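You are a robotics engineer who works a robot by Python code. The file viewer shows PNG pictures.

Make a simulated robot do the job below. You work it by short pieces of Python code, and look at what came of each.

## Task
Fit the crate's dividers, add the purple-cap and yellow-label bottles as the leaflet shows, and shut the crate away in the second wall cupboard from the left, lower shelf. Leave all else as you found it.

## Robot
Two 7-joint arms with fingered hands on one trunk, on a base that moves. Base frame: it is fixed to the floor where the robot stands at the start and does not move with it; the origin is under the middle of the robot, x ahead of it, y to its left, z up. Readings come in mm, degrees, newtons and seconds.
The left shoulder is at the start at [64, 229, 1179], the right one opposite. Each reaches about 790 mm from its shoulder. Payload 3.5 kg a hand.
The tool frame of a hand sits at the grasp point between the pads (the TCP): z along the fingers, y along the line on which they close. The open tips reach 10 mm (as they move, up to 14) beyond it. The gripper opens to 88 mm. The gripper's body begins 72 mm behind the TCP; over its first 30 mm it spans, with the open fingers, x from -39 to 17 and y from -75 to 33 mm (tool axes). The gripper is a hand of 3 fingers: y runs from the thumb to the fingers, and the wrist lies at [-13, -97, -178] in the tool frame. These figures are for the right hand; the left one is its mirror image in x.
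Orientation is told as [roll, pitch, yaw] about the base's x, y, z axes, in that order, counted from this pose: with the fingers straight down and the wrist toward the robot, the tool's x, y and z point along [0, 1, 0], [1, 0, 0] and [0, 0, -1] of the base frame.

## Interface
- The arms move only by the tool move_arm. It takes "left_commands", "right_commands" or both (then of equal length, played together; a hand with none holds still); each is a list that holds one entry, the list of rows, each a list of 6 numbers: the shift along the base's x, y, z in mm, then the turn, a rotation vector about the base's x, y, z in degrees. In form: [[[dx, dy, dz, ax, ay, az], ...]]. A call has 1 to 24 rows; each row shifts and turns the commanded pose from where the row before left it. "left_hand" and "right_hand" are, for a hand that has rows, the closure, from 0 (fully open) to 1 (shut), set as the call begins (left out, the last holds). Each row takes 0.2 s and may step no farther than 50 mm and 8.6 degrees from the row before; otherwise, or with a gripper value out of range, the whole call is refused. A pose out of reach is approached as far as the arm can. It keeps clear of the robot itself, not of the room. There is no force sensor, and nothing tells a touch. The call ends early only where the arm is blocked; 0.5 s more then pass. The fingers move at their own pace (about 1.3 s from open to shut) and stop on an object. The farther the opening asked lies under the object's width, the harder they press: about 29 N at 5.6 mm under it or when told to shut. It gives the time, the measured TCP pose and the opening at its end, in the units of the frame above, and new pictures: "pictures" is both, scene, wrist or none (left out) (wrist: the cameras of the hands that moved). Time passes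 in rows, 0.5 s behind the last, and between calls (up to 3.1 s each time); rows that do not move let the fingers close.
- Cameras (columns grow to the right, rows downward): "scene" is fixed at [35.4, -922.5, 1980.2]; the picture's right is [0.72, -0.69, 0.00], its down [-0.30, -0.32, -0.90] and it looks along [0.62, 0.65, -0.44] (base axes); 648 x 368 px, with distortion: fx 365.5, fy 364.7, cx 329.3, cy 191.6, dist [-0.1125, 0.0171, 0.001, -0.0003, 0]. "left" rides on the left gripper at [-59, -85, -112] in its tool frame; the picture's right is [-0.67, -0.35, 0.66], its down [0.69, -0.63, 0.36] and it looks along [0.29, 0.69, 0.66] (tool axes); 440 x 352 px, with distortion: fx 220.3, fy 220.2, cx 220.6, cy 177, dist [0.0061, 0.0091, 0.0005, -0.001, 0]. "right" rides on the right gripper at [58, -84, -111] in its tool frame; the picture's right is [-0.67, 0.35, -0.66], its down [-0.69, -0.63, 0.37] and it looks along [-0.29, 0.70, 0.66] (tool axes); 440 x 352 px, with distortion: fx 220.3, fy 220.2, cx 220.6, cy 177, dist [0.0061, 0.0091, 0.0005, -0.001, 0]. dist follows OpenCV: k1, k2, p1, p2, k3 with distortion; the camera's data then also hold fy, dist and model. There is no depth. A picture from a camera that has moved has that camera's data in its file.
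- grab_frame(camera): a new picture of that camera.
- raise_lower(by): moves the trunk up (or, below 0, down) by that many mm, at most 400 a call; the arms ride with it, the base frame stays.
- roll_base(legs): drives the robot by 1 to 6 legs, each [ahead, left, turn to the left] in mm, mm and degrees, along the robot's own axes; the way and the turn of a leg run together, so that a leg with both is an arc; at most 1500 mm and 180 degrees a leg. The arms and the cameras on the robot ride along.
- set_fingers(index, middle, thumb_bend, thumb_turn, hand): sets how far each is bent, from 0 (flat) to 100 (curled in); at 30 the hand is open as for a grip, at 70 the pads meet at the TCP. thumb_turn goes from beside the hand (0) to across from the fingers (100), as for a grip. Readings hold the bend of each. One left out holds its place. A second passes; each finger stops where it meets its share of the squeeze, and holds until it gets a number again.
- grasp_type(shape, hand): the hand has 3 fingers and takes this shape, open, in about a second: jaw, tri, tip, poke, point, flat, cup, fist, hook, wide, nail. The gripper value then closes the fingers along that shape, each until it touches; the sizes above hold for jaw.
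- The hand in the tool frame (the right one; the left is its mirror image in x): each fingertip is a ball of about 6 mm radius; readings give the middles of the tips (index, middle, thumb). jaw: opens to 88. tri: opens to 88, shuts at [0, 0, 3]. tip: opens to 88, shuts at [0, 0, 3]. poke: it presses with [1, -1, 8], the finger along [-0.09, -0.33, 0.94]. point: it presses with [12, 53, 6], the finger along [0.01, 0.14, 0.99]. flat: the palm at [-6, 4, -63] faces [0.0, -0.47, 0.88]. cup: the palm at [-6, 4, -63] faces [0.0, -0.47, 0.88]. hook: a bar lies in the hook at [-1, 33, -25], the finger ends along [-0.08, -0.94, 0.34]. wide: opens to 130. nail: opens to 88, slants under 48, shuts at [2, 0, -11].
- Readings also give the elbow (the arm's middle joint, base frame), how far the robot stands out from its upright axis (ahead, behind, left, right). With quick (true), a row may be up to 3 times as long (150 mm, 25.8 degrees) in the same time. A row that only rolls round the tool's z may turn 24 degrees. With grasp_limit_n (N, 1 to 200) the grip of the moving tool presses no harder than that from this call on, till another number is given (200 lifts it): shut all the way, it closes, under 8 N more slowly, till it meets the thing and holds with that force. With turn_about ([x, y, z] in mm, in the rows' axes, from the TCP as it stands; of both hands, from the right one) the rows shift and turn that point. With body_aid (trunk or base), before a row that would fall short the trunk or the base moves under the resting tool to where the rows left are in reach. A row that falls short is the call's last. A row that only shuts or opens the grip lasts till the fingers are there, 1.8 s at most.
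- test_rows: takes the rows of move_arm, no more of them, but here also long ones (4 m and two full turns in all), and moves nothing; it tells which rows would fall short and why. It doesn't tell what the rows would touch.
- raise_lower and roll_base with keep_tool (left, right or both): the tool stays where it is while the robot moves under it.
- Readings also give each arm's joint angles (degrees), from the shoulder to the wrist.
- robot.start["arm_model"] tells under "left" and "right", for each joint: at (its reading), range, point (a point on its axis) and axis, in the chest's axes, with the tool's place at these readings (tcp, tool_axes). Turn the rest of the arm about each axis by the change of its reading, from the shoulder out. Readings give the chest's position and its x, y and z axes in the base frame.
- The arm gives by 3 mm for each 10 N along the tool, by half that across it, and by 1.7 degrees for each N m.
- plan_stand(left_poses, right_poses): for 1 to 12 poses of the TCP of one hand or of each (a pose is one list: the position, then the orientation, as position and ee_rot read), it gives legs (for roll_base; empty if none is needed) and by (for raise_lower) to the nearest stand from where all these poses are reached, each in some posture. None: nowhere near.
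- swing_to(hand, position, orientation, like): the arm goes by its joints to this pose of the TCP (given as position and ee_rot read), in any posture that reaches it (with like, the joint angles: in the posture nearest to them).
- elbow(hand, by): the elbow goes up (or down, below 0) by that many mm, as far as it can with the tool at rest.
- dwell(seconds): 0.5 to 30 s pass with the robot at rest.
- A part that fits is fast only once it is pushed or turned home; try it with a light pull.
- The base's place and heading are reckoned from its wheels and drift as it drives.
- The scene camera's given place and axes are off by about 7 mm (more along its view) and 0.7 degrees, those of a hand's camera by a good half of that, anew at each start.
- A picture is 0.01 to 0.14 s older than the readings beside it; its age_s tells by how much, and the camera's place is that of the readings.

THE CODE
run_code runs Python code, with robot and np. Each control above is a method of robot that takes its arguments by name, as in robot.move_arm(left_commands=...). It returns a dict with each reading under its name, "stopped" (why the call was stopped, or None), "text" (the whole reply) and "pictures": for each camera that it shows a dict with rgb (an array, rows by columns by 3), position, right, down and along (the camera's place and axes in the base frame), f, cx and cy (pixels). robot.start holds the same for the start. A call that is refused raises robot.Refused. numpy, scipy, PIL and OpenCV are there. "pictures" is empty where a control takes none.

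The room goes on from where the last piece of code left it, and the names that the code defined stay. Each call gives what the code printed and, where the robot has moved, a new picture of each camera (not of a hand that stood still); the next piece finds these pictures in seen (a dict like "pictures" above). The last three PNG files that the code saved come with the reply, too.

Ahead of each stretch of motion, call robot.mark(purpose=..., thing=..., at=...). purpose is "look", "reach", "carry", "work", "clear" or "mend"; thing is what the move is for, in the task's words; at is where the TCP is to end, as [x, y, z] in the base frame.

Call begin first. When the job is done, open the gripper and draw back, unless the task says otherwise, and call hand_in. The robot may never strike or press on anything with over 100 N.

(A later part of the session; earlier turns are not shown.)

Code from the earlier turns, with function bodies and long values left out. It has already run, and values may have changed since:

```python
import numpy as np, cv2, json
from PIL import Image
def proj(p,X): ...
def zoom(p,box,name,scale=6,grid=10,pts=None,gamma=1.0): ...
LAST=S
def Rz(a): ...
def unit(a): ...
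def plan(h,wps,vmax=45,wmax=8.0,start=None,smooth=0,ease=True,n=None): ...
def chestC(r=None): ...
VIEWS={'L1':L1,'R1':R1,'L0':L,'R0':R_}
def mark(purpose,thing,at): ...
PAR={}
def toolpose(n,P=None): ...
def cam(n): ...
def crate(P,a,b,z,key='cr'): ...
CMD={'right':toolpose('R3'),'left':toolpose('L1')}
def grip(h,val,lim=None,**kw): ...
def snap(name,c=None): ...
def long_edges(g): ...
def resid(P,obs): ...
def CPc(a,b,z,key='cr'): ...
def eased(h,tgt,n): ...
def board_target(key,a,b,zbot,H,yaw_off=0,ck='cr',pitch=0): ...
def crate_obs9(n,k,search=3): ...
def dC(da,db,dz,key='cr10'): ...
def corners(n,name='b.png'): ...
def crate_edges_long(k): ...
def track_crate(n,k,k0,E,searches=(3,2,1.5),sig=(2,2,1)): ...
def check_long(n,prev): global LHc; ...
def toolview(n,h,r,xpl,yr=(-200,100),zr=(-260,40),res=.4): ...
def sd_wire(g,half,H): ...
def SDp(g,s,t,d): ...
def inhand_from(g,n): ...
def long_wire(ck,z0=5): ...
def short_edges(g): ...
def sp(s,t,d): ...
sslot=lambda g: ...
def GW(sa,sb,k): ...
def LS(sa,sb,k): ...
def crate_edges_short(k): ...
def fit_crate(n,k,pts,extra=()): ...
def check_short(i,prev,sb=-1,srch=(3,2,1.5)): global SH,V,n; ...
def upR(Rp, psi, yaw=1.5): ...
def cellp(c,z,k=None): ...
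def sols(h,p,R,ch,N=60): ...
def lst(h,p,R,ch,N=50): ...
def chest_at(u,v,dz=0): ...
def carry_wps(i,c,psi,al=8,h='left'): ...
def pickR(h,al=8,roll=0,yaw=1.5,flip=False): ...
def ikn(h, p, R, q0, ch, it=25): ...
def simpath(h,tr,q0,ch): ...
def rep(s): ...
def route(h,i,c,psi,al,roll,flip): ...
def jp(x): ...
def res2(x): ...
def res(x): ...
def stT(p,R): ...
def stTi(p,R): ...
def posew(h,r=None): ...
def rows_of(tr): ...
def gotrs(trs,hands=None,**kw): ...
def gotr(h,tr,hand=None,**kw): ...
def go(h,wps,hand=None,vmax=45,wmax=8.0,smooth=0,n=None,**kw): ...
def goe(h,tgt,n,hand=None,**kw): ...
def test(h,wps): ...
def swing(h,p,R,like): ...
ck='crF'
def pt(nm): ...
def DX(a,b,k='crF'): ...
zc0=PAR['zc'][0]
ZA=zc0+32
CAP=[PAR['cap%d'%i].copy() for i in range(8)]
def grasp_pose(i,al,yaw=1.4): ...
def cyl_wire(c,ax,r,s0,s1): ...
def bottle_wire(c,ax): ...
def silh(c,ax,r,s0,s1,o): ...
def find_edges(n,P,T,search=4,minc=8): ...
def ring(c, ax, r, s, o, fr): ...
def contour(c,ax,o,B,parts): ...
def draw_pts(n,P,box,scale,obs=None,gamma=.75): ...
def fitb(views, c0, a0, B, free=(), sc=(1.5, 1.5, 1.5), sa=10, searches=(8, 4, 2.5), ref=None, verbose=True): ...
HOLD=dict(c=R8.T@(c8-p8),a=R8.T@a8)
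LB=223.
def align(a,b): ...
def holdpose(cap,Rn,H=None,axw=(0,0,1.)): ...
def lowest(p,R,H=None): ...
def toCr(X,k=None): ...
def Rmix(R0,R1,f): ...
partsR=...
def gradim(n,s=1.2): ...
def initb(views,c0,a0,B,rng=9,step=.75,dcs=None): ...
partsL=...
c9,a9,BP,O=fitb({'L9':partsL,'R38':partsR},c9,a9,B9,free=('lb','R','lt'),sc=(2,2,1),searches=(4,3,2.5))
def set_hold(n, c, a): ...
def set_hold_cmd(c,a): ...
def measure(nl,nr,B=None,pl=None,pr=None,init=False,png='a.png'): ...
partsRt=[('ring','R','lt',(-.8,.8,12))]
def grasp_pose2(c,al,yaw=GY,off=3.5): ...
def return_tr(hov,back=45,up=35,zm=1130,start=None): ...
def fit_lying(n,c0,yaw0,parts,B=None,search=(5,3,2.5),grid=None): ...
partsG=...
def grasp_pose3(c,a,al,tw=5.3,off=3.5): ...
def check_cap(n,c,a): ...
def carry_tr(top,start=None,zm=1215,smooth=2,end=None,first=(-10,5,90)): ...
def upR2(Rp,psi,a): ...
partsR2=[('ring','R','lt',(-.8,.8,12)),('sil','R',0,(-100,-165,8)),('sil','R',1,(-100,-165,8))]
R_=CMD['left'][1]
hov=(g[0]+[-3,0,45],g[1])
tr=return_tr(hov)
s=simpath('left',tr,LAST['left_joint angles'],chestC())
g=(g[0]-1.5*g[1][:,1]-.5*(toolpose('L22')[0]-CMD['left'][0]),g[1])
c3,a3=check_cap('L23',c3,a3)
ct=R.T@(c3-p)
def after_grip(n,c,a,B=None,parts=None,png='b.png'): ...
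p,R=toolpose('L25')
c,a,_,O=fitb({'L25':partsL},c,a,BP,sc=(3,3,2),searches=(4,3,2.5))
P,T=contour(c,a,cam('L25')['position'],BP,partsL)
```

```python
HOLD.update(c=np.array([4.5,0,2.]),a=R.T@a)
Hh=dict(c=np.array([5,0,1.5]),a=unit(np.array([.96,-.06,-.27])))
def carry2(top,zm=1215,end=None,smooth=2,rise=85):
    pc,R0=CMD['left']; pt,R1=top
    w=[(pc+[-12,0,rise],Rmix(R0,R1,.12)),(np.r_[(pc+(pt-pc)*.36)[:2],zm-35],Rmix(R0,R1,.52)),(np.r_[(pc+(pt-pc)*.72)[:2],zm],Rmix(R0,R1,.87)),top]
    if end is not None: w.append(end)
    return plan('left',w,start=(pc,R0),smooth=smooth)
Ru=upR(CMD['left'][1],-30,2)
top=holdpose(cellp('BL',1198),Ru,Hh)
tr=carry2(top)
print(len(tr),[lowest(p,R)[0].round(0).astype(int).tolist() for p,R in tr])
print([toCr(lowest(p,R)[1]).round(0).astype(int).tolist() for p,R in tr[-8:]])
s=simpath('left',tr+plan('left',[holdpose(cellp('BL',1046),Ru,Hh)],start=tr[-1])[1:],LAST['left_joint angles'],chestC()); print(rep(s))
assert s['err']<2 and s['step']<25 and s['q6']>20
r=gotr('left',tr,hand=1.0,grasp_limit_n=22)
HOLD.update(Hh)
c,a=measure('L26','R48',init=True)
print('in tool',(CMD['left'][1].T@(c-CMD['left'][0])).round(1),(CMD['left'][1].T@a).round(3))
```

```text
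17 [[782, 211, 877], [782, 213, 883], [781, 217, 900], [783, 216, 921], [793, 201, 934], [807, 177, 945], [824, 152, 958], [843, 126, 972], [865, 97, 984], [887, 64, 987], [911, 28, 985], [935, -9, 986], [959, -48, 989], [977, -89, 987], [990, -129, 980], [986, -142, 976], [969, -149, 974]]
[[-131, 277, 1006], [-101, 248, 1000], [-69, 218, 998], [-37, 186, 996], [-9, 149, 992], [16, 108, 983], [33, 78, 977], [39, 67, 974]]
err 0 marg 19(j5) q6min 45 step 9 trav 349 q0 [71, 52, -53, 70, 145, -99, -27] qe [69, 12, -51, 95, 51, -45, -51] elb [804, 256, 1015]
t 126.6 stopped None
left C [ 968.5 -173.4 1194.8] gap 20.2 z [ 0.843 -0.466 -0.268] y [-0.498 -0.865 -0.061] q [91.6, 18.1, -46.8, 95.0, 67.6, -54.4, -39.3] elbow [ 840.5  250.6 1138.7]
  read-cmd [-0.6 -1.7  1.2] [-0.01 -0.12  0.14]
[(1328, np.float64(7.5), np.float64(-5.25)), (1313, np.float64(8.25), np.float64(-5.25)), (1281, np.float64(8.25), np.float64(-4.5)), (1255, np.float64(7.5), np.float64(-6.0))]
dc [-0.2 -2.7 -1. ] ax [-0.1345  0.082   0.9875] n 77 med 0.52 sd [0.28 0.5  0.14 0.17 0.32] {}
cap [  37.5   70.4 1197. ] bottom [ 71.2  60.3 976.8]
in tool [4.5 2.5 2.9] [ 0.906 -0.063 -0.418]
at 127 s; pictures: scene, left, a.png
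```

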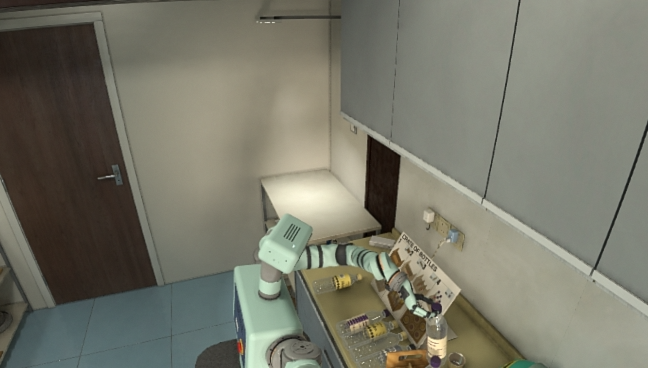

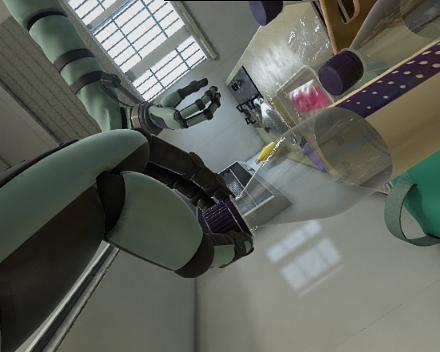

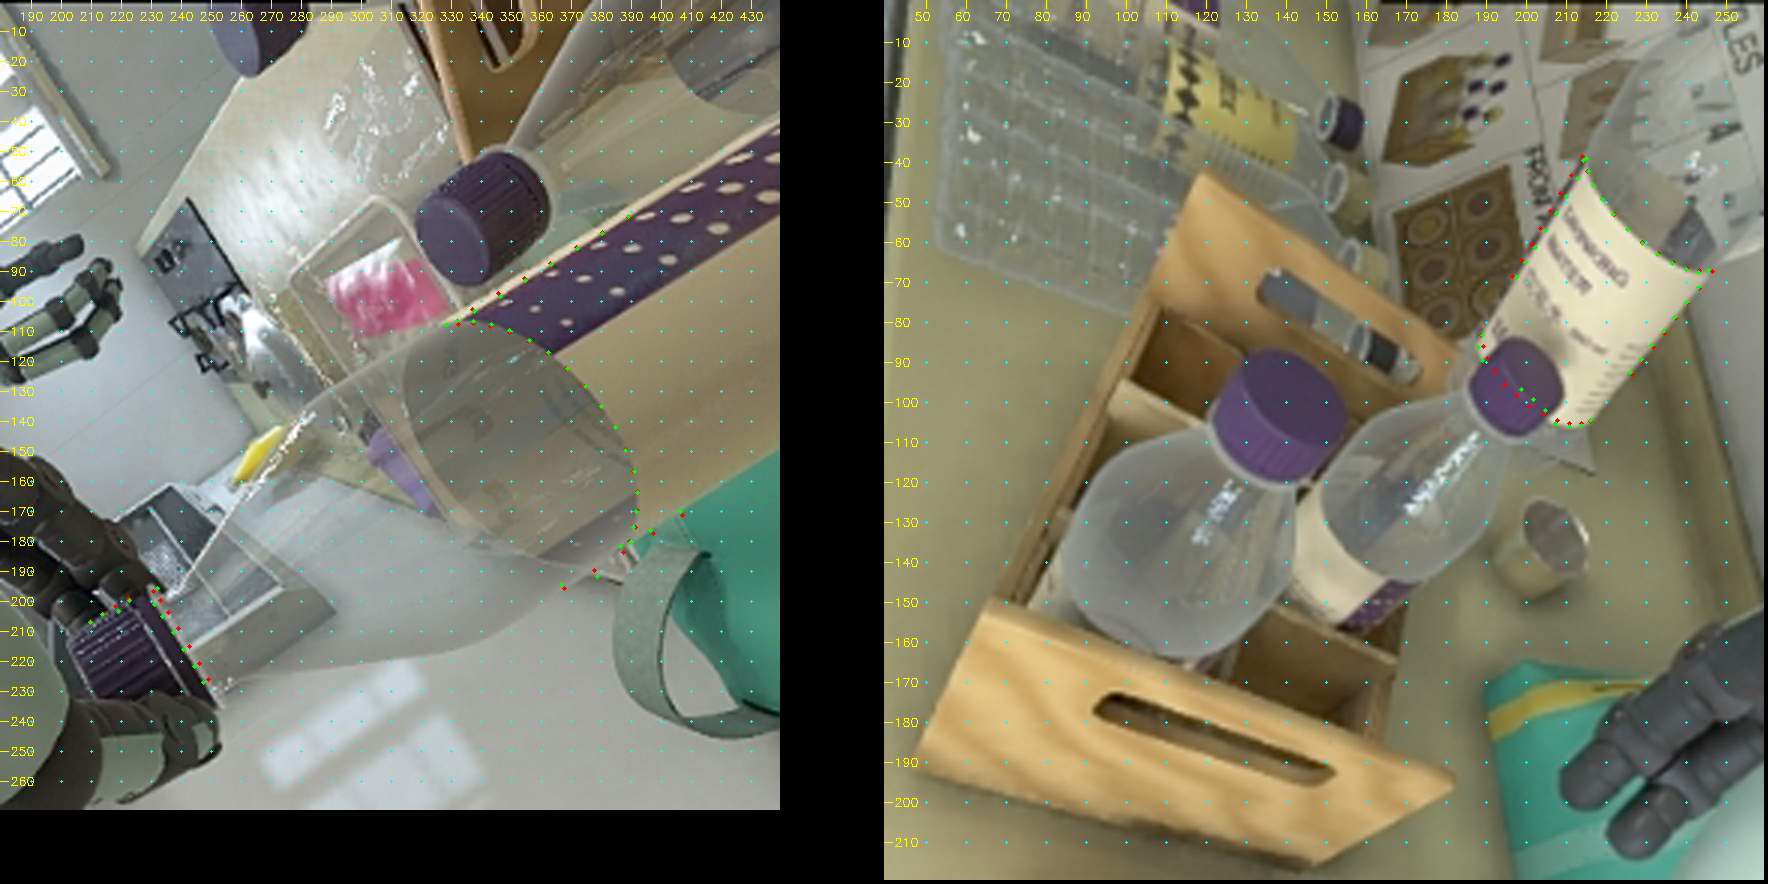

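```python
set_hold_cmd(c,a); R_=CMD['left'][1]
s=simpath('left',plan('left',[holdpose(cellp('BL',1137),R_),holdpose(cellp('BL',1046),R_)],start=CMD['left']),LAST['left_joint angles'],chestC()); print(rep(s))
r=go('left',[holdpose(cellp('BL',1180),R_),holdpose(cellp('BL',1137),R_)],vmax=22,wmax=4,smooth=.8)
c,a=measure('L27','R49',pr=partsR2)
print('in tool',(CMD['left'][1].T@(c-CMD['left'][0])).round(1),(CMD['left'][1].T@a).round(3))
```

```text
HOLD [4.5 2.5 2.9] [ 0.906 -0.063 -0.418]
err 0 marg 39(j2) q6min 49 step 5 trav 49 q0 [91, 18, -47, 94, 68, -54, -40] qe [78, 16, -55, 94, 62, -49, -43] elb [826, 260, 1058]
t 128.1 stopped None
left C [ 969.6 -170.1 1135. ] gap 20.2 z [ 0.796 -0.438 -0.419] y [-0.505 -0.861 -0.059] q [89.1, 18.3, -50.4, 93.9, 73.0, -56.0, -38.7] elbow [ 839.4  253.3 1120. ]
  read-cmd [ 0.7 -1.3  0.6] [-0.16  0.11  0.21]
dc [0.8 3.9 0.8] ax [-0.003   0.0468  0.9989] n 62 med 0.39 sd [0.36 0.79 0.18 0.28 0.51] {}
cap [  36.8   77.  1137.8] bottom [ 40.1  67.1 915. ]
in tool [ 4.4 -1.4  1.5] [ 0.892 -0.101 -0.441]
at 128 s; pictures: scene, left, a.png
```

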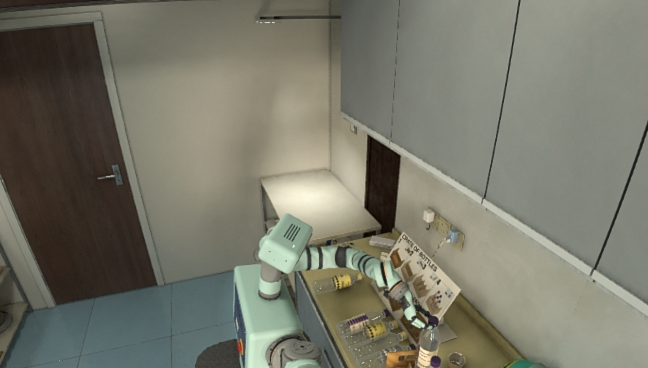

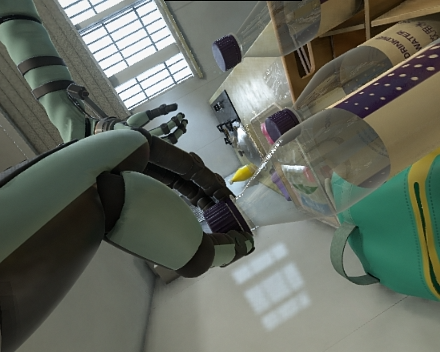

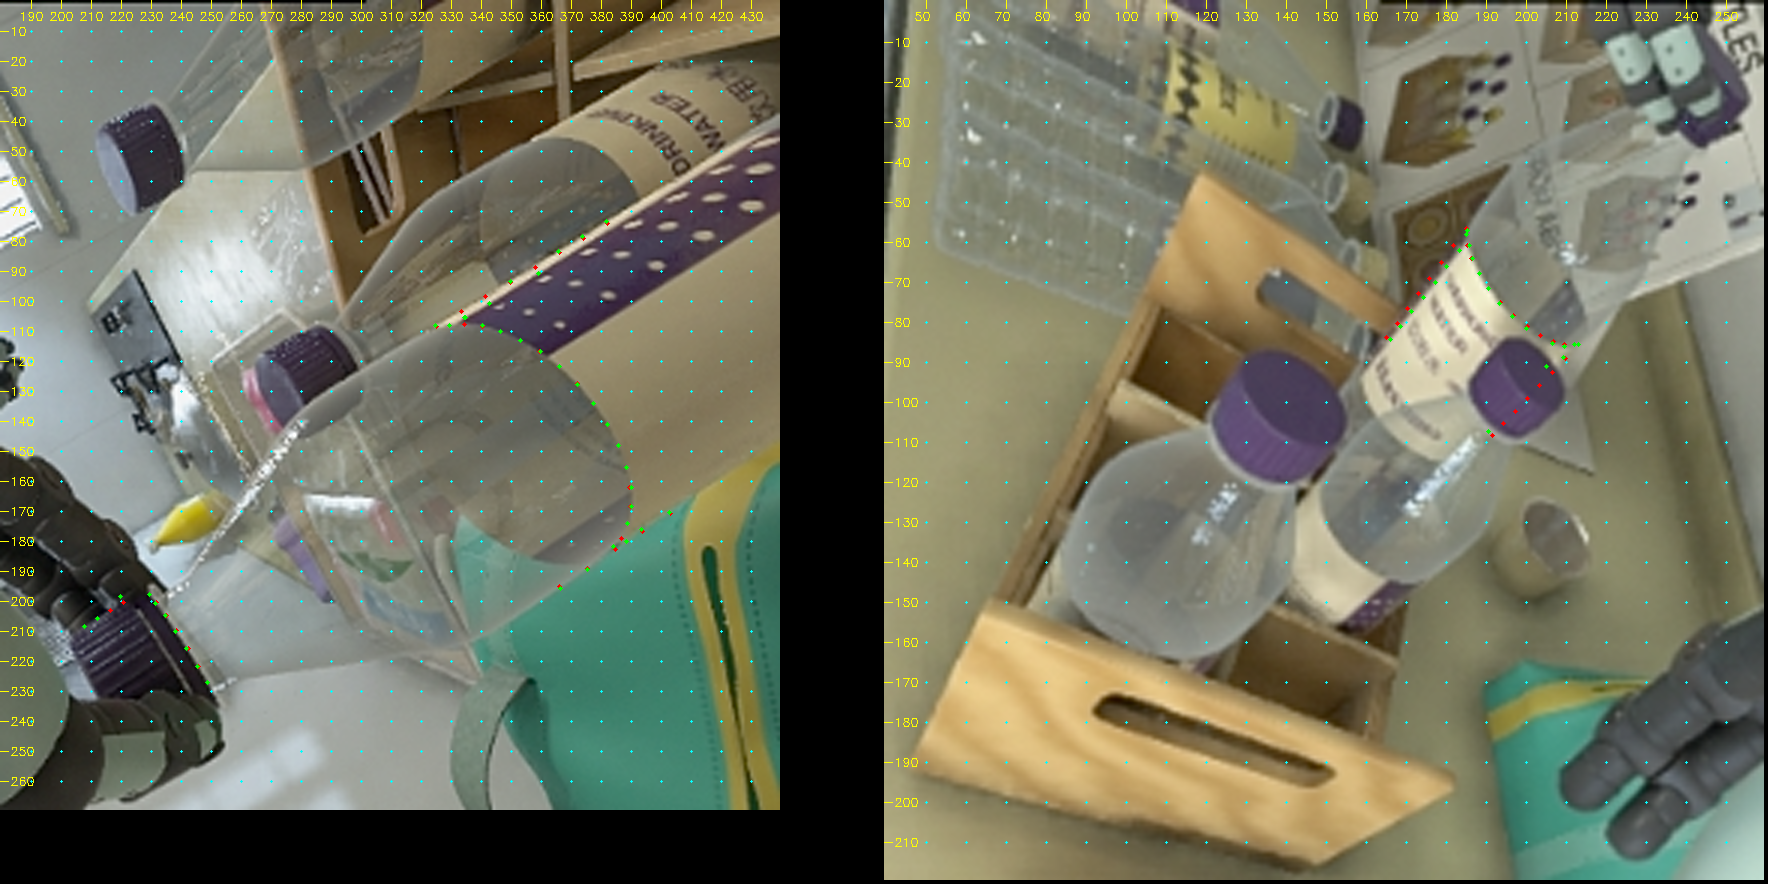

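```python
P,T=contour(c,a,cam('R49')['position'],BP,[('ring','R','lb',(-.9,.9,10)),('sil','R',0,(-100,-175,8)),('sil','R',1,(-100,-175,8))]); print(proj(cam('R49'),P).round(0).tolist())
for pr in ([('ring','R','lt',(-.8,.8,12)),('sil','R',0,(-100,-175,8)),('ring','R','lb',(-.85,.3,10))],[('ring','R','lt',(-.8,.8,12)),('sil','R',1,(-100,-175,8)),('ring','R','lb',(-.3,.85,10))]):
  for pl in (partsL,partsL[:3]):
    c_,a_,_,O=fitb({'L27':pl,'R49':pr},c,a,BP,sc=(2,2,2),searches=(3,2.5,2)); print('   cap',toCr(c_).round(1),'bottom',toCr(c_-LB*a_).round(1),(CMD['left'][1].T@(c_-CMD['left'][0])).round(1))
c_,a_,_,O=fitb({'L27':partsL},c,a,BP,sc=(2,2,2),searches=(3,2.5,2)); print('   cap',toCr(c_).round(1),'bottom',toCr(c_-LB*a_).round(1),(CMD['left'][1].T@(c_-CMD['left'][0])).round(1))
P,T=contour(c,a,cam('R49')['position'],BP,partsR+[('ring','rc','ct',(-1.5,1.5,14)),('ring','rc','cb',(-.9,.9,8))]); Image.fromarray(draw_pts('R49',P,(140,0,270,130),8)).save('a.png')
print(LAST['left_fingertips'])
```

```text
[[160.0, 91.0], [160.0, 94.0], [161.0, 98.0], [163.0, 103.0], [166.0, 107.0], [171.0, 111.0], [175.0, 113.0], [179.0, 115.0], [183.0, 115.0], [186.0, 114.0], [213.0, 86.0], [209.0, 90.0], [206.0, 94.0], [202.0, 97.0], [199.0, 101.0], [195.0, 105.0], [192.0, 108.0], [189.0, 111.0], [185.0, 57.0], [181.0, 62.0], [178.0, 66.0], [175.0, 71.0], [171.0, 75.0], [168.0, 79.0], [165.0, 84.0], [163.0, 87.0]]
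dc [ 0.6 -1.3 -0.2] ax [0.0061 0.0314 0.9995] n 65 med 0.21 sd [0.29 0.63 0.15 0.21 0.42] {}
   cap [  37.7   75.9 1137.5] bottom [ 38.1  68.8 914.7] [ 4.7 -0.6  2.6]
dc [ 1.3 -0.9 -0.5] ax [0.0108 0.0383 0.9992] n 54 med 0.2 sd [0.42 0.64 0.19 0.25 0.44] {}
   cap [  38.3   76.5 1137.3] bottom [ 38.1  67.6 914.4] [ 4.6 -1.2  3.1]
dc [ 0.1  0.4 -0. ] ax [-0.0017  0.0531  0.9986] n 68 med 0.35 sd [0.3  0.56 0.16 0.2  0.33] {}
   cap [  36.7   77.4 1137.7] bottom [ 40.1  66.  915. ] [ 4.3 -1.7  1.4]
dc [ 0.7  0.4 -0.5] ax [0.0023 0.0584 0.9983] n 53 med 0.25 sd [0.45 0.57 0.19 0.25 0.36] {}
   cap [  37.4   77.6 1137.3] bottom [ 40.2  64.9 914.7] [ 4.1 -2.1  2. ]
dc [ 0.3 -0.2  0.1] ax [0.0025 0.0414 0.9991] n 40 med 0.16 sd [0.47 1.14 0.25 0.35 0.7 ] {}
   cap [  37.1   76.9 1137.8] bottom [ 38.9  67.8 915. ] [ 4.6 -1.3  1.8]
[[-6.0, 14.6, 3.1], [8.8, 16.8, 2.8], [-1.1, -17.9, 2.5]]
at 128 s; pictures: a.png
```

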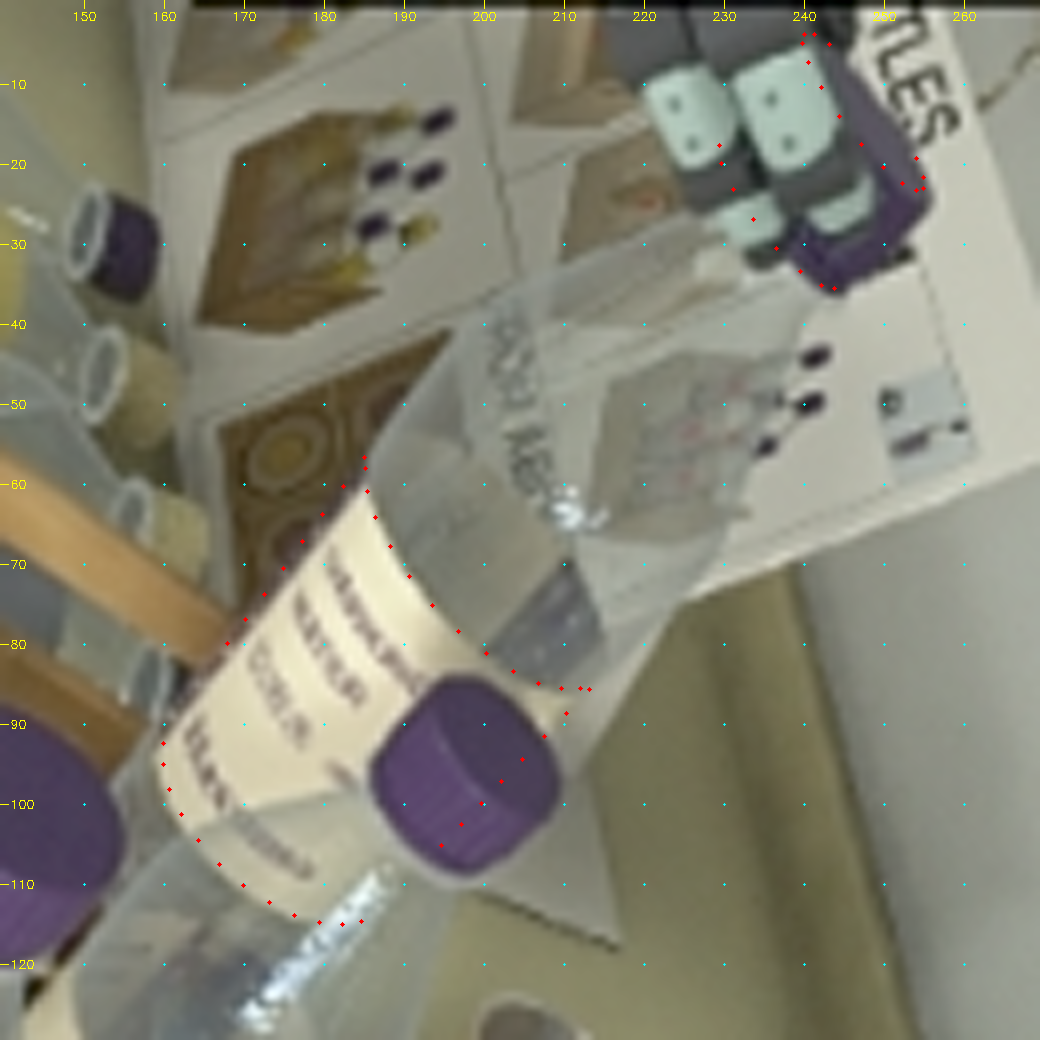

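```python
set_hold_cmd(c_,a_); R_=CMD['left'][1]
r=go('left',[holdpose(cellp('BL',1132),R_),holdpose(cellp('BL',1100),R_)],vmax=12,wmax=1.5)
prA=[('ring','R','lt',(-.8,.5,10)),('sil','R',1,(-100,-150,6))]
c,a=measure('L28','R50',pr=prA)
print('in tool',(CMD['left'][1].T@(c-CMD['left'][0])).round(1),(CMD['left'][1].T@a).round(3))
```

```text
HOLD [ 4.6 -1.3  1.8] [ 0.895 -0.099 -0.434]
t 129.5 stopped None
left C [ 967.  -172.7 1095.7] gap 20.2 z [ 0.796 -0.424 -0.432] y [-0.507 -0.857 -0.094] q [86.2, 17.1, -53.3, 94.1, 69.3, -55.1, -38.9] elbow [ 837.9  253.5 1104.5]
  read-cmd [-0.9 -0.3 -0.9] [-0.36  0.01  0.08]
dc [-1.4  0.  -0.7] ax [-0.0147 -0.0059  0.9999] n 54 med 0.26 sd [0.42 0.96 0.27 0.3  0.59] {}
cap [  35.6   72.7 1099.3] bottom [ 38.4  74.8 876.3]
in tool [ 3.4 -0.5  0.9] [ 0.892 -0.087 -0.443]
at 129 s; pictures: scene, left, a.png
```

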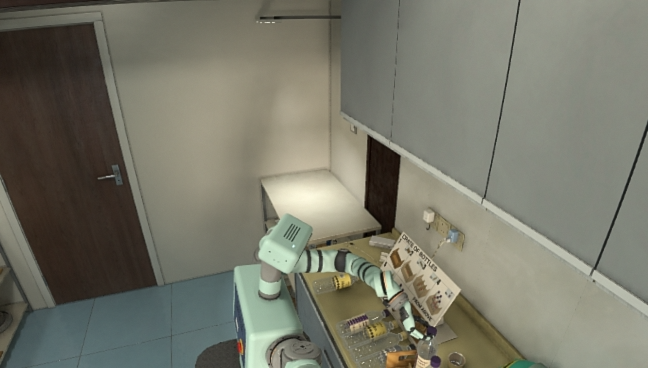

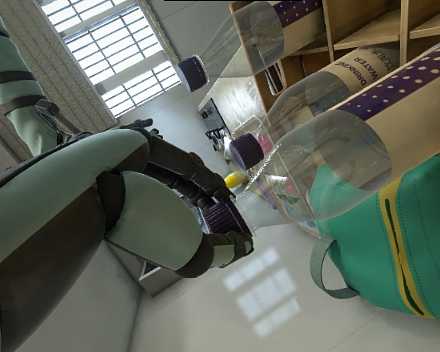

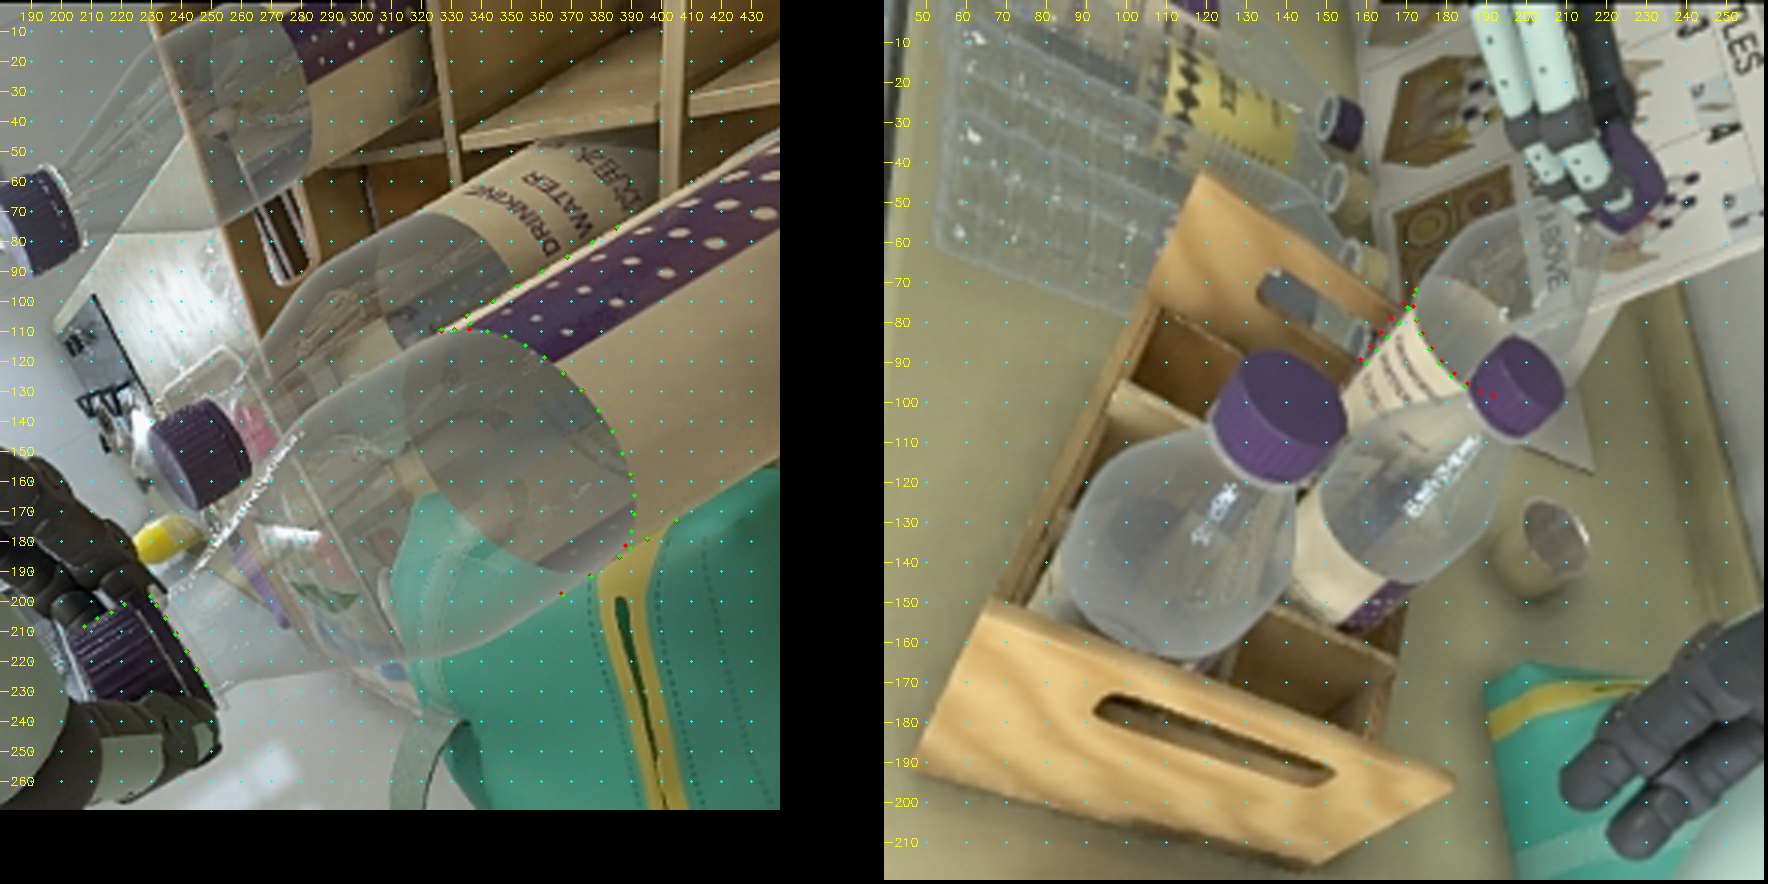

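```python
c4,a4,O=fit_lying('L23',np.r_[CAP[4][:2],ZA],5,[('ring','R','lt',(-.8,.3,12)),('sil','R',0,(-100,-170,8)),('ring','rc','cb',(-.7,.7,7))],grid=(3,6,3))
r=goe('left',holdpose(cellp('BL',1046.5),R_),4)
c,a=measure('L29','R51',pr=[('ring','R','lt',(-.8,.0,6))])
print('in tool',(CMD['left'][1].T@(c-CMD['left'][0])).round(1),(CMD['left'][1].T@a).round(3))
assert abs(c[2]-1046)<3 and a[2]>.997
mark('clear','purple-cap bottle',CMD['left'][0])
r=grip('left',0.5)
g=grasp_pose3(c4,a4,12,tw=2); hov=(g[0]+[-3,0,45],g[1])
tr=return_tr(hov,zm=1100); s=simpath('left',tr,LAST['left_joint angles'],chestC()); print(len(tr),rep(s))
assert s['err']<2 and s['step']<25
mark('reach','purple-cap bottle',g[0])
r=gotr('left',tr,hand=None)
snap('L30'); snap('R52')
c4,a4,O=fit_lying('L30',c4,np.degrees(a4[1]),partsG,grid=(3,9,3))
P,T=contour(c4,a4,cam('L30')['position'],BP,partsG); Image.fromarray(draw_pts('L30',P,(140,10,440,320),3,O['L30'])).save('b.png')
zoom(VIEWS['R52'],(20,0,260,240),'c.png',4,0,gamma=.8)
```

```text
dc [ 0.5  1.5 -0.4] ax [ 0.9991  0.04   -0.0151] n 22 med 0.13 sd [0.15 1.06 0.49 0.33 1.05] {}
cap [1002.   158.   853.2] yaw 2.3 pitch -0.9
t 130.7 stopped None
left C [ 968.2 -174.7 1043.8] gap 20.2 z [ 0.796 -0.424 -0.432] y [-0.507 -0.857 -0.094] q [79.0, 15.3, -55.6, 93.8, 62.6, -51.3, -42.0] elbow [ 827.9  254.  1070.2]
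  read-cmd [ 0.3 -2.3  0.7] [-0.36  0.01  0.08]
dc [-0.1 -2.4  0.4] ax [-0.0082 -0.0322  0.9994] n 42 med 0.14 sd [0.44 1.11 0.3  0.35 0.73] {}
cap [  37.5   70.6 1046.9] bottom [ 37.5  78.  824.1]
in tool [5.7 0.8 2.5] [ 0.902 -0.068 -0.427]
t 132.1 stopped None
left C [ 968.3 -173.8 1043.2] gap 43.9 z [ 0.797 -0.423 -0.432] y [-0.507 -0.857 -0.096] q [79.1, 15.3, -55.6, 93.7, 62.6, -51.3, -41.9] elbow [ 827.9  254.  1070.2]
[[-4.8, 28.4, 2.7], [10.0, 28.1, 3.9], [-0.2, -29.5, 2.6]] [50.0, 49.0, 50.0, 100.0]
16 err 0 marg 26(j5) q6min 51 step 9 trav 272 q0 [79, 15, -56, 93, 63, -51, -43] qe [71, 43, -56, 70, 138, -92, -26] elb [799, 402, 1079]
t 135.4 stopped None
left C [996.9 154.8 900.8] gap 43.9 z [-0.211  0.003 -0.977] y [ 0.003 -1.    -0.003] q [71.3, 43.3, -55.4, 70.7, 137.5, -92.6, -25.1] elbow [ 799.6  402.6 1078.6]
  read-cmd [ 0.7 -2.8  0.2] [ 0.2   0.2  -0.17]
dc [ 0.2 -0.1 -0.2] ax [ 9.951e-01  9.890e-02 -2.000e-04] n 48 med 0.22 sd [0.09 0.28 0.33 0.35 0.3 ] {}
cap [1002.3  159.3  853. ] yaw 5.7 pitch -0.0
at 135 s; pictures: scene, left, a.png, b.png, c.png
```

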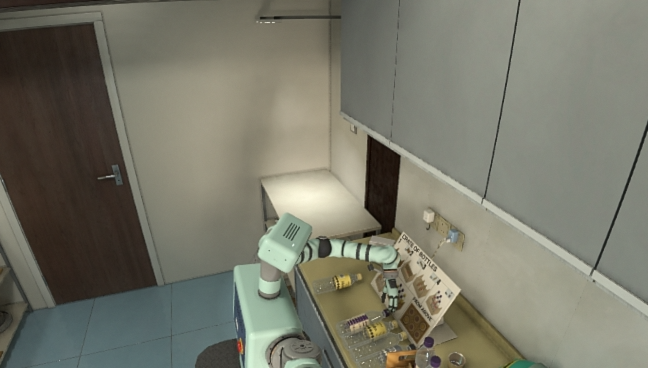

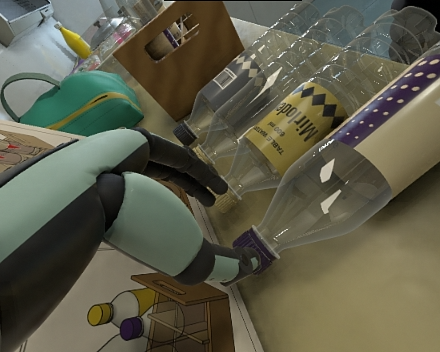

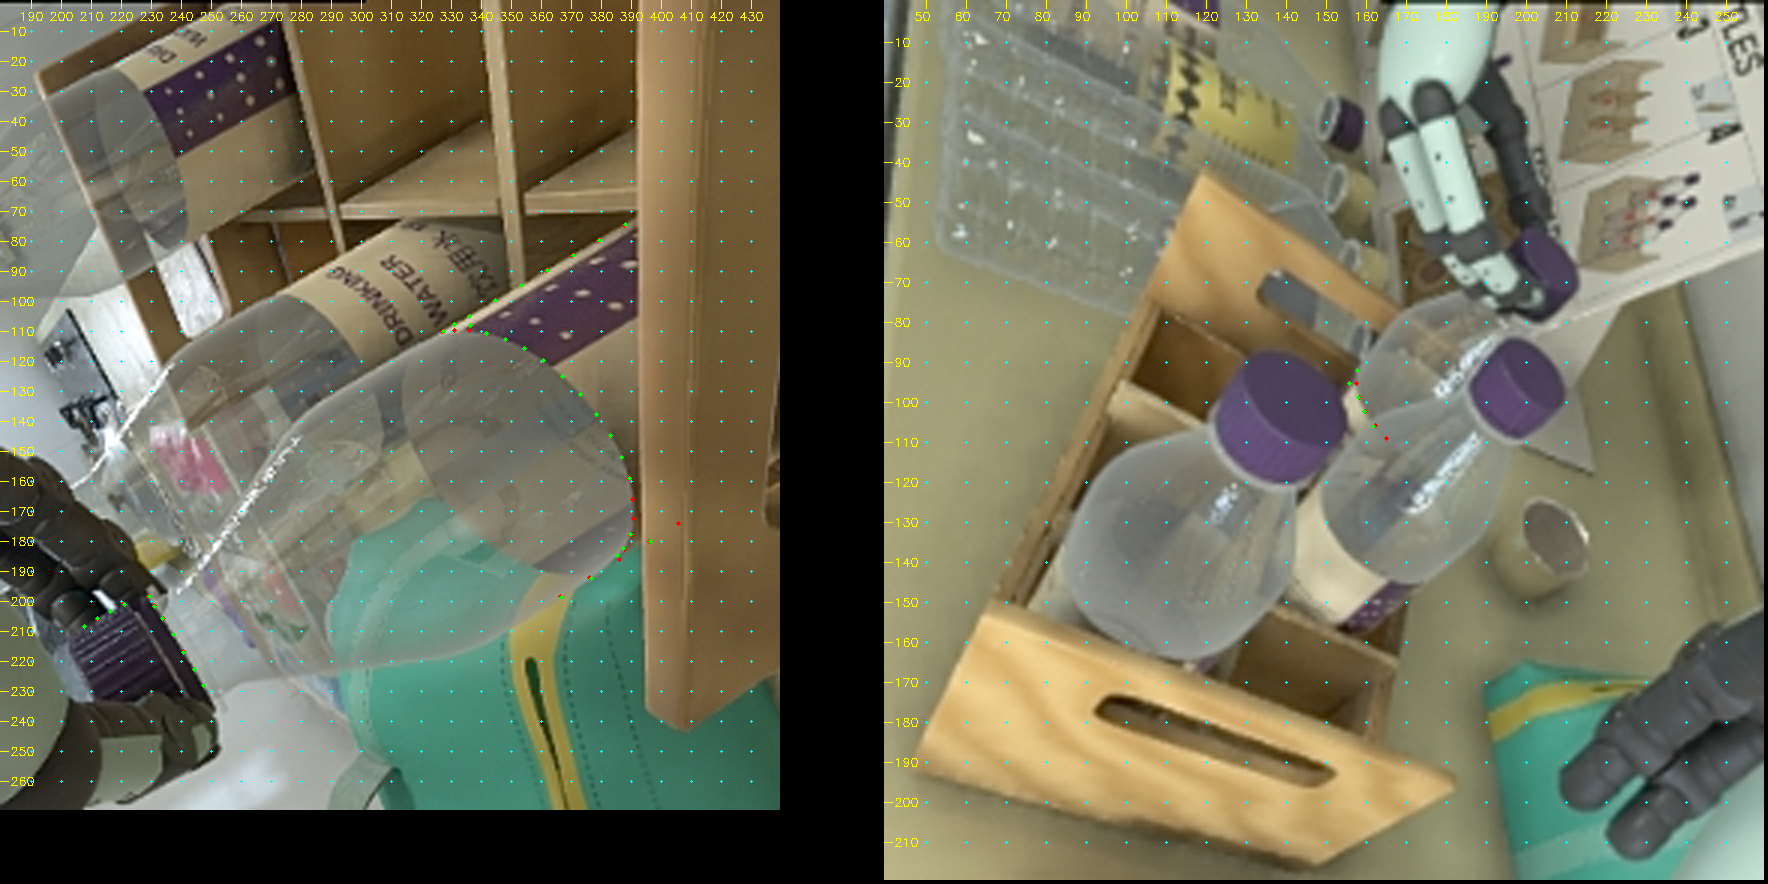

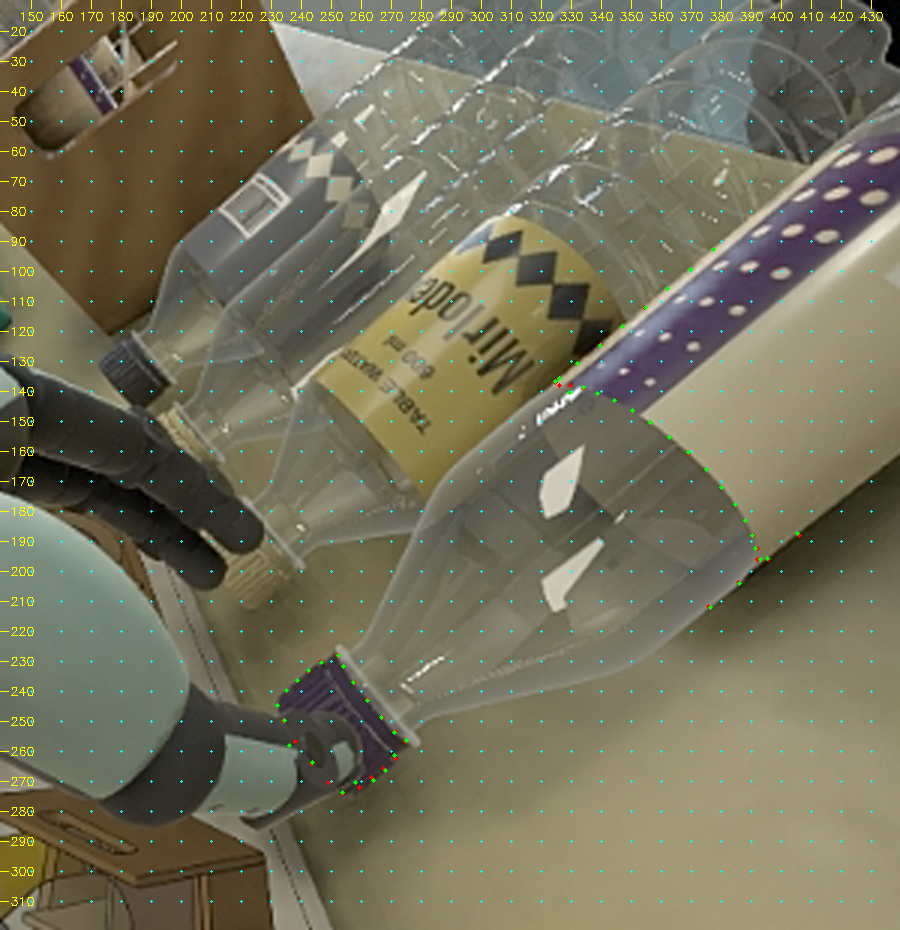

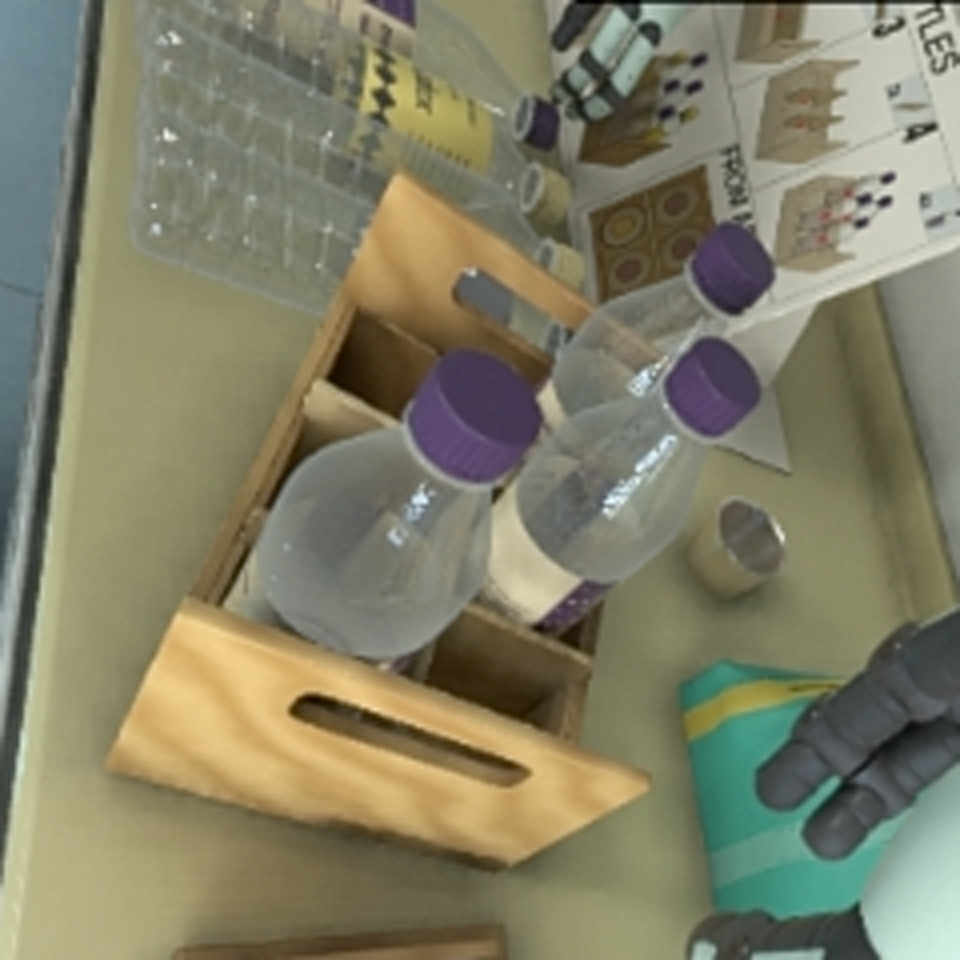

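```python
g=grasp_pose3(c4,a4,12,tw=4); g=(g[0]-1.5*g[1][:,1]-.5*(toolpose('L30')[0]-CMD['left'][0])+[0,0,-1],g[1])
r=goe('left',g,4)
snap('L31'); c4,a4=check_cap('L31',c4,a4)
p,R=toolpose('L31'); ct=R.T@(c4-p)
assert 1.5<ct[0]<6 and abs(ct[1])<3 and abs(ct[2])<4
r=grip('left',1.0,lim=14)
snap('L32')
c,a=after_grip('L32',c4,a4)
```

```text
t 136.7 stopped None
left C [999.2 161.  854.6] gap 43.9 z [-0.21  -0.003 -0.978] y [ 0.031 -1.    -0.003] q [67.1, 40.8, -55.1, 67.2, 133.1, -89.0, -29.6] elbow [ 791.5  397.6 1052.6]
  read-cmd [ 0.2 -0.   0.3] [0.2  0.11 0.05]
dc [-0.1  2.1 -0.6] ax [ 0.9949  0.1012 -0.0012] n 47 med 0.22 sd [0.08 0.36 0.37 0.31 0.37] {}
cap [1002.1  161.5  852.4] in tool [ 3.9 -0.7  2.2] [ 0.975 -0.071 -0.208]
t 138.0 stopped None
left C [999.3 161.  855. ] gap 25.3 z [-0.208 -0.003 -0.978] y [ 0.031 -1.    -0.003] q [67.2, 40.9, -55.1, 67.3, 133.1, -89.0, -29.6] elbow [ 791.5  397.6 1052.6]
[[-4.7, 16.2, 3.0], [9.3, 18.2, 2.8], [-0.6, -21.2, 2.1]] [61.0, 59.0, 57.0, 100.0]
[(733, np.float64(0.0), np.float64(0.0)), (721, np.float64(-0.75), np.float64(2.25)), (686, np.float64(0.0), np.float64(2.25)), (680, np.float64(0.0), np.float64(1.5))]
dc [-0.2 -0.7  0.6] ax [0.9915 0.1296 0.0062] n 37 med 0.32 sd [0.11 0.65 0.5  0.34 0.47] {}
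[1003.   163.7  852.9] yaw 7.4 in tool [ 4.5 -2.9  1.8] [ 0.972 -0.099 -0.214]
at 138 s; pictures: scene, left, a.png, b.png
```

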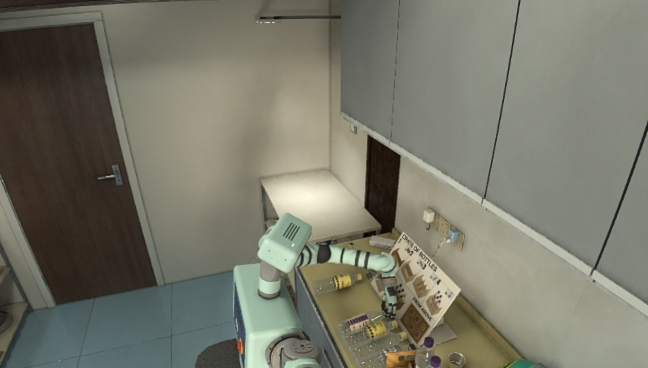

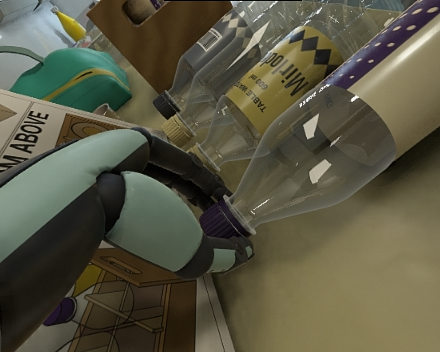

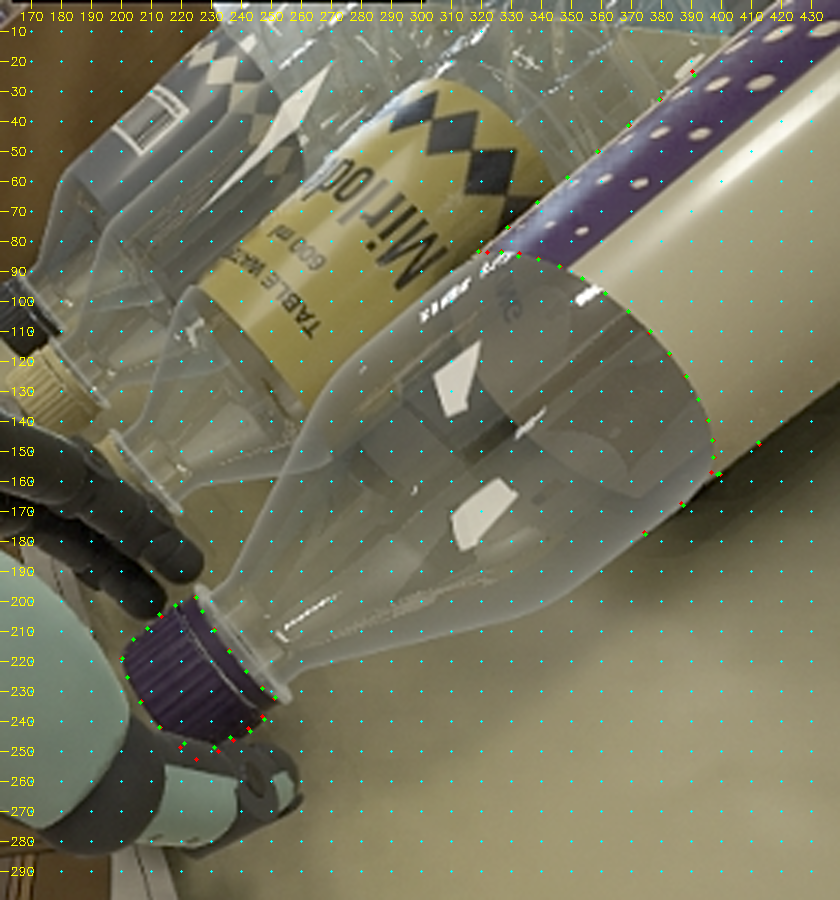

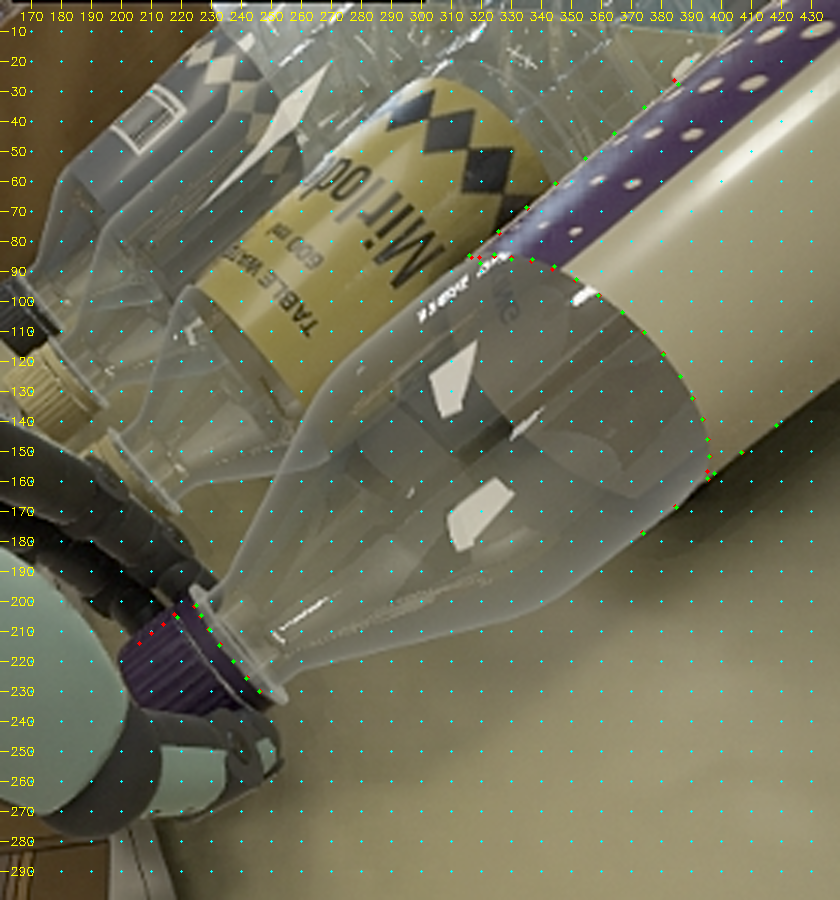

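```python
HOLD.update(c=np.array([4.5,-1,1.5]),a=unit(np.array([.973,-.075,-.212])))
Hh=dict(c=np.array([4.5,-1,1.5]),a=unit(np.array([.955,-.07,-.29])))
def carry3(top,zm=1215,end=None,smooth=2,f1=.36,f2=.72,mid_u=0):
    pc,R0=CMD['left']; pt,R1=top
    w=[(pc+[0,12,35],Rz(-1)@R0),(pc+[-15,12,180],Rmix(R0,R1,.16)),(np.r_[(pc+(pt-pc)*f1)[:2]+[mid_u,0],zm-35],Rmix(R0,R1,.52)),(np.r_[(pc+(pt-pc)*f2)[:2]+[mid_u,0],zm],Rmix(R0,R1,.87)),top]
    if end is not None: w.append(end)
    return plan('left',w,start=(pc,R0),smooth=smooth)
Ru=upR(CMD['left'][1],-30,2)
top=holdpose(crate(PAR,-56,20,1198-zc0,ck),Ru,Hh)
tr=carry3(top)
print(len(tr),[lowest(p,R)[0].round(0).astype(int).tolist() for p,R in tr])
Hd=dict(c=Hh['c'],a=unit(np.array([.89,-.09,-.45])))
print([lowest(p,R,Hd)[0].round(0).astype(int).tolist() for p,R in tr])
print([toCr(lowest(p,R,Hd)[1]).round(0).astype(int).tolist() for p,R in tr[-8:]])
s=simpath('left',tr+plan('left',[holdpose(cellp('FM',1046),Ru,Hh)],start=tr[-1])[1:],LAST['left_joint angles'],chestC()); print(rep(s))
assert s['err']<2 and s['step']<25 and s['q6']>20
mark('carry','purple-cap bottle',cellp('FM',1046))
r=gotr('left',tr)
HOLD.update(Hh)
c,a=measure('L33','R53',init=True)
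print('in tool',(CMD['left'][1].T@(c-CMD['left'][0])).round(1),(CMD['left'][1].T@a).round(3))
```

```text
19 [[781, 138, 819], [781, 142, 828], [780, 150, 852], [779, 158, 882], [778, 161, 910], [779, 162, 936], [781, 151, 953], [786, 128, 963], [794, 103, 974], [804, 76, 986], [815, 49, 995], [828, 19, 997], [841, -13, 993], [856, -46, 991], [869, -82, 992], [877, -121, 988], [880, -164, 980], [880, -196, 975], [880, -208, 973]]
[[797, 136, 764], [797, 140, 774], [797, 148, 798], [798, 154, 829], [801, 157, 858], [805, 156, 886], [812, 143, 906], [821, 119, 920], [833, 91, 935], [846, 63, 952], [861, 34, 967], [876, 3, 974], [891, -29, 976], [906, -61, 982], [916, -87, 988], [897, -110, 988], [877, -159, 980], [874, -194, 975], [873, -206, 973]]
[[-128, 212, 988], [-106, 183, 987], [-84, 154, 988], [-61, 122, 991], [-44, 85, 990], [-32, 45, 984], [-23, 16, 980], [-20, 5, 978]]
err 0 marg 25(j5) q6min 54 step 9 trav 375 q0 [67, 40, -55, 66, 133, -89, -30] qe [79, 8, -65, 103, 35, -54, -17] elb [817, 216, 1050]
t 142.3 stopped None
left C [ 864.9 -200.3 1194.5] gap 23.1 z [ 0.839 -0.462 -0.288] y [-0.5   -0.863 -0.071] q [97.9, 15.2, -52.3, 108.5, 59.5, -66.5, -12.4] elbow [ 835.2  224.2 1165.1]
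  read-cmd [-0.4 -0.1  0.4] [ 0.03 -0.12  0.  ]
[(1316, np.float64(-3.75), np.float64(0.75)), (1305, np.float64(-3.0), np.float64(0.75)), (1279, np.float64(-3.0), np.float64(0.0)), (1275, np.float64(-3.75), np.float64(0.0))]
dc [-1.7  1.  -0.1] ax [ 0.0505 -0.0036  0.9987] n 69 med 0.43 sd [0.21 0.35 0.12 0.13 0.23] {}
cap [ -57.9   20.5 1197.9] bottom [-68.9  18.4 975.2]
in tool [ 3.8 -1.  -0.3] [ 0.965 -0.092 -0.246]
at 142 s; pictures: scene, left, a.png
```

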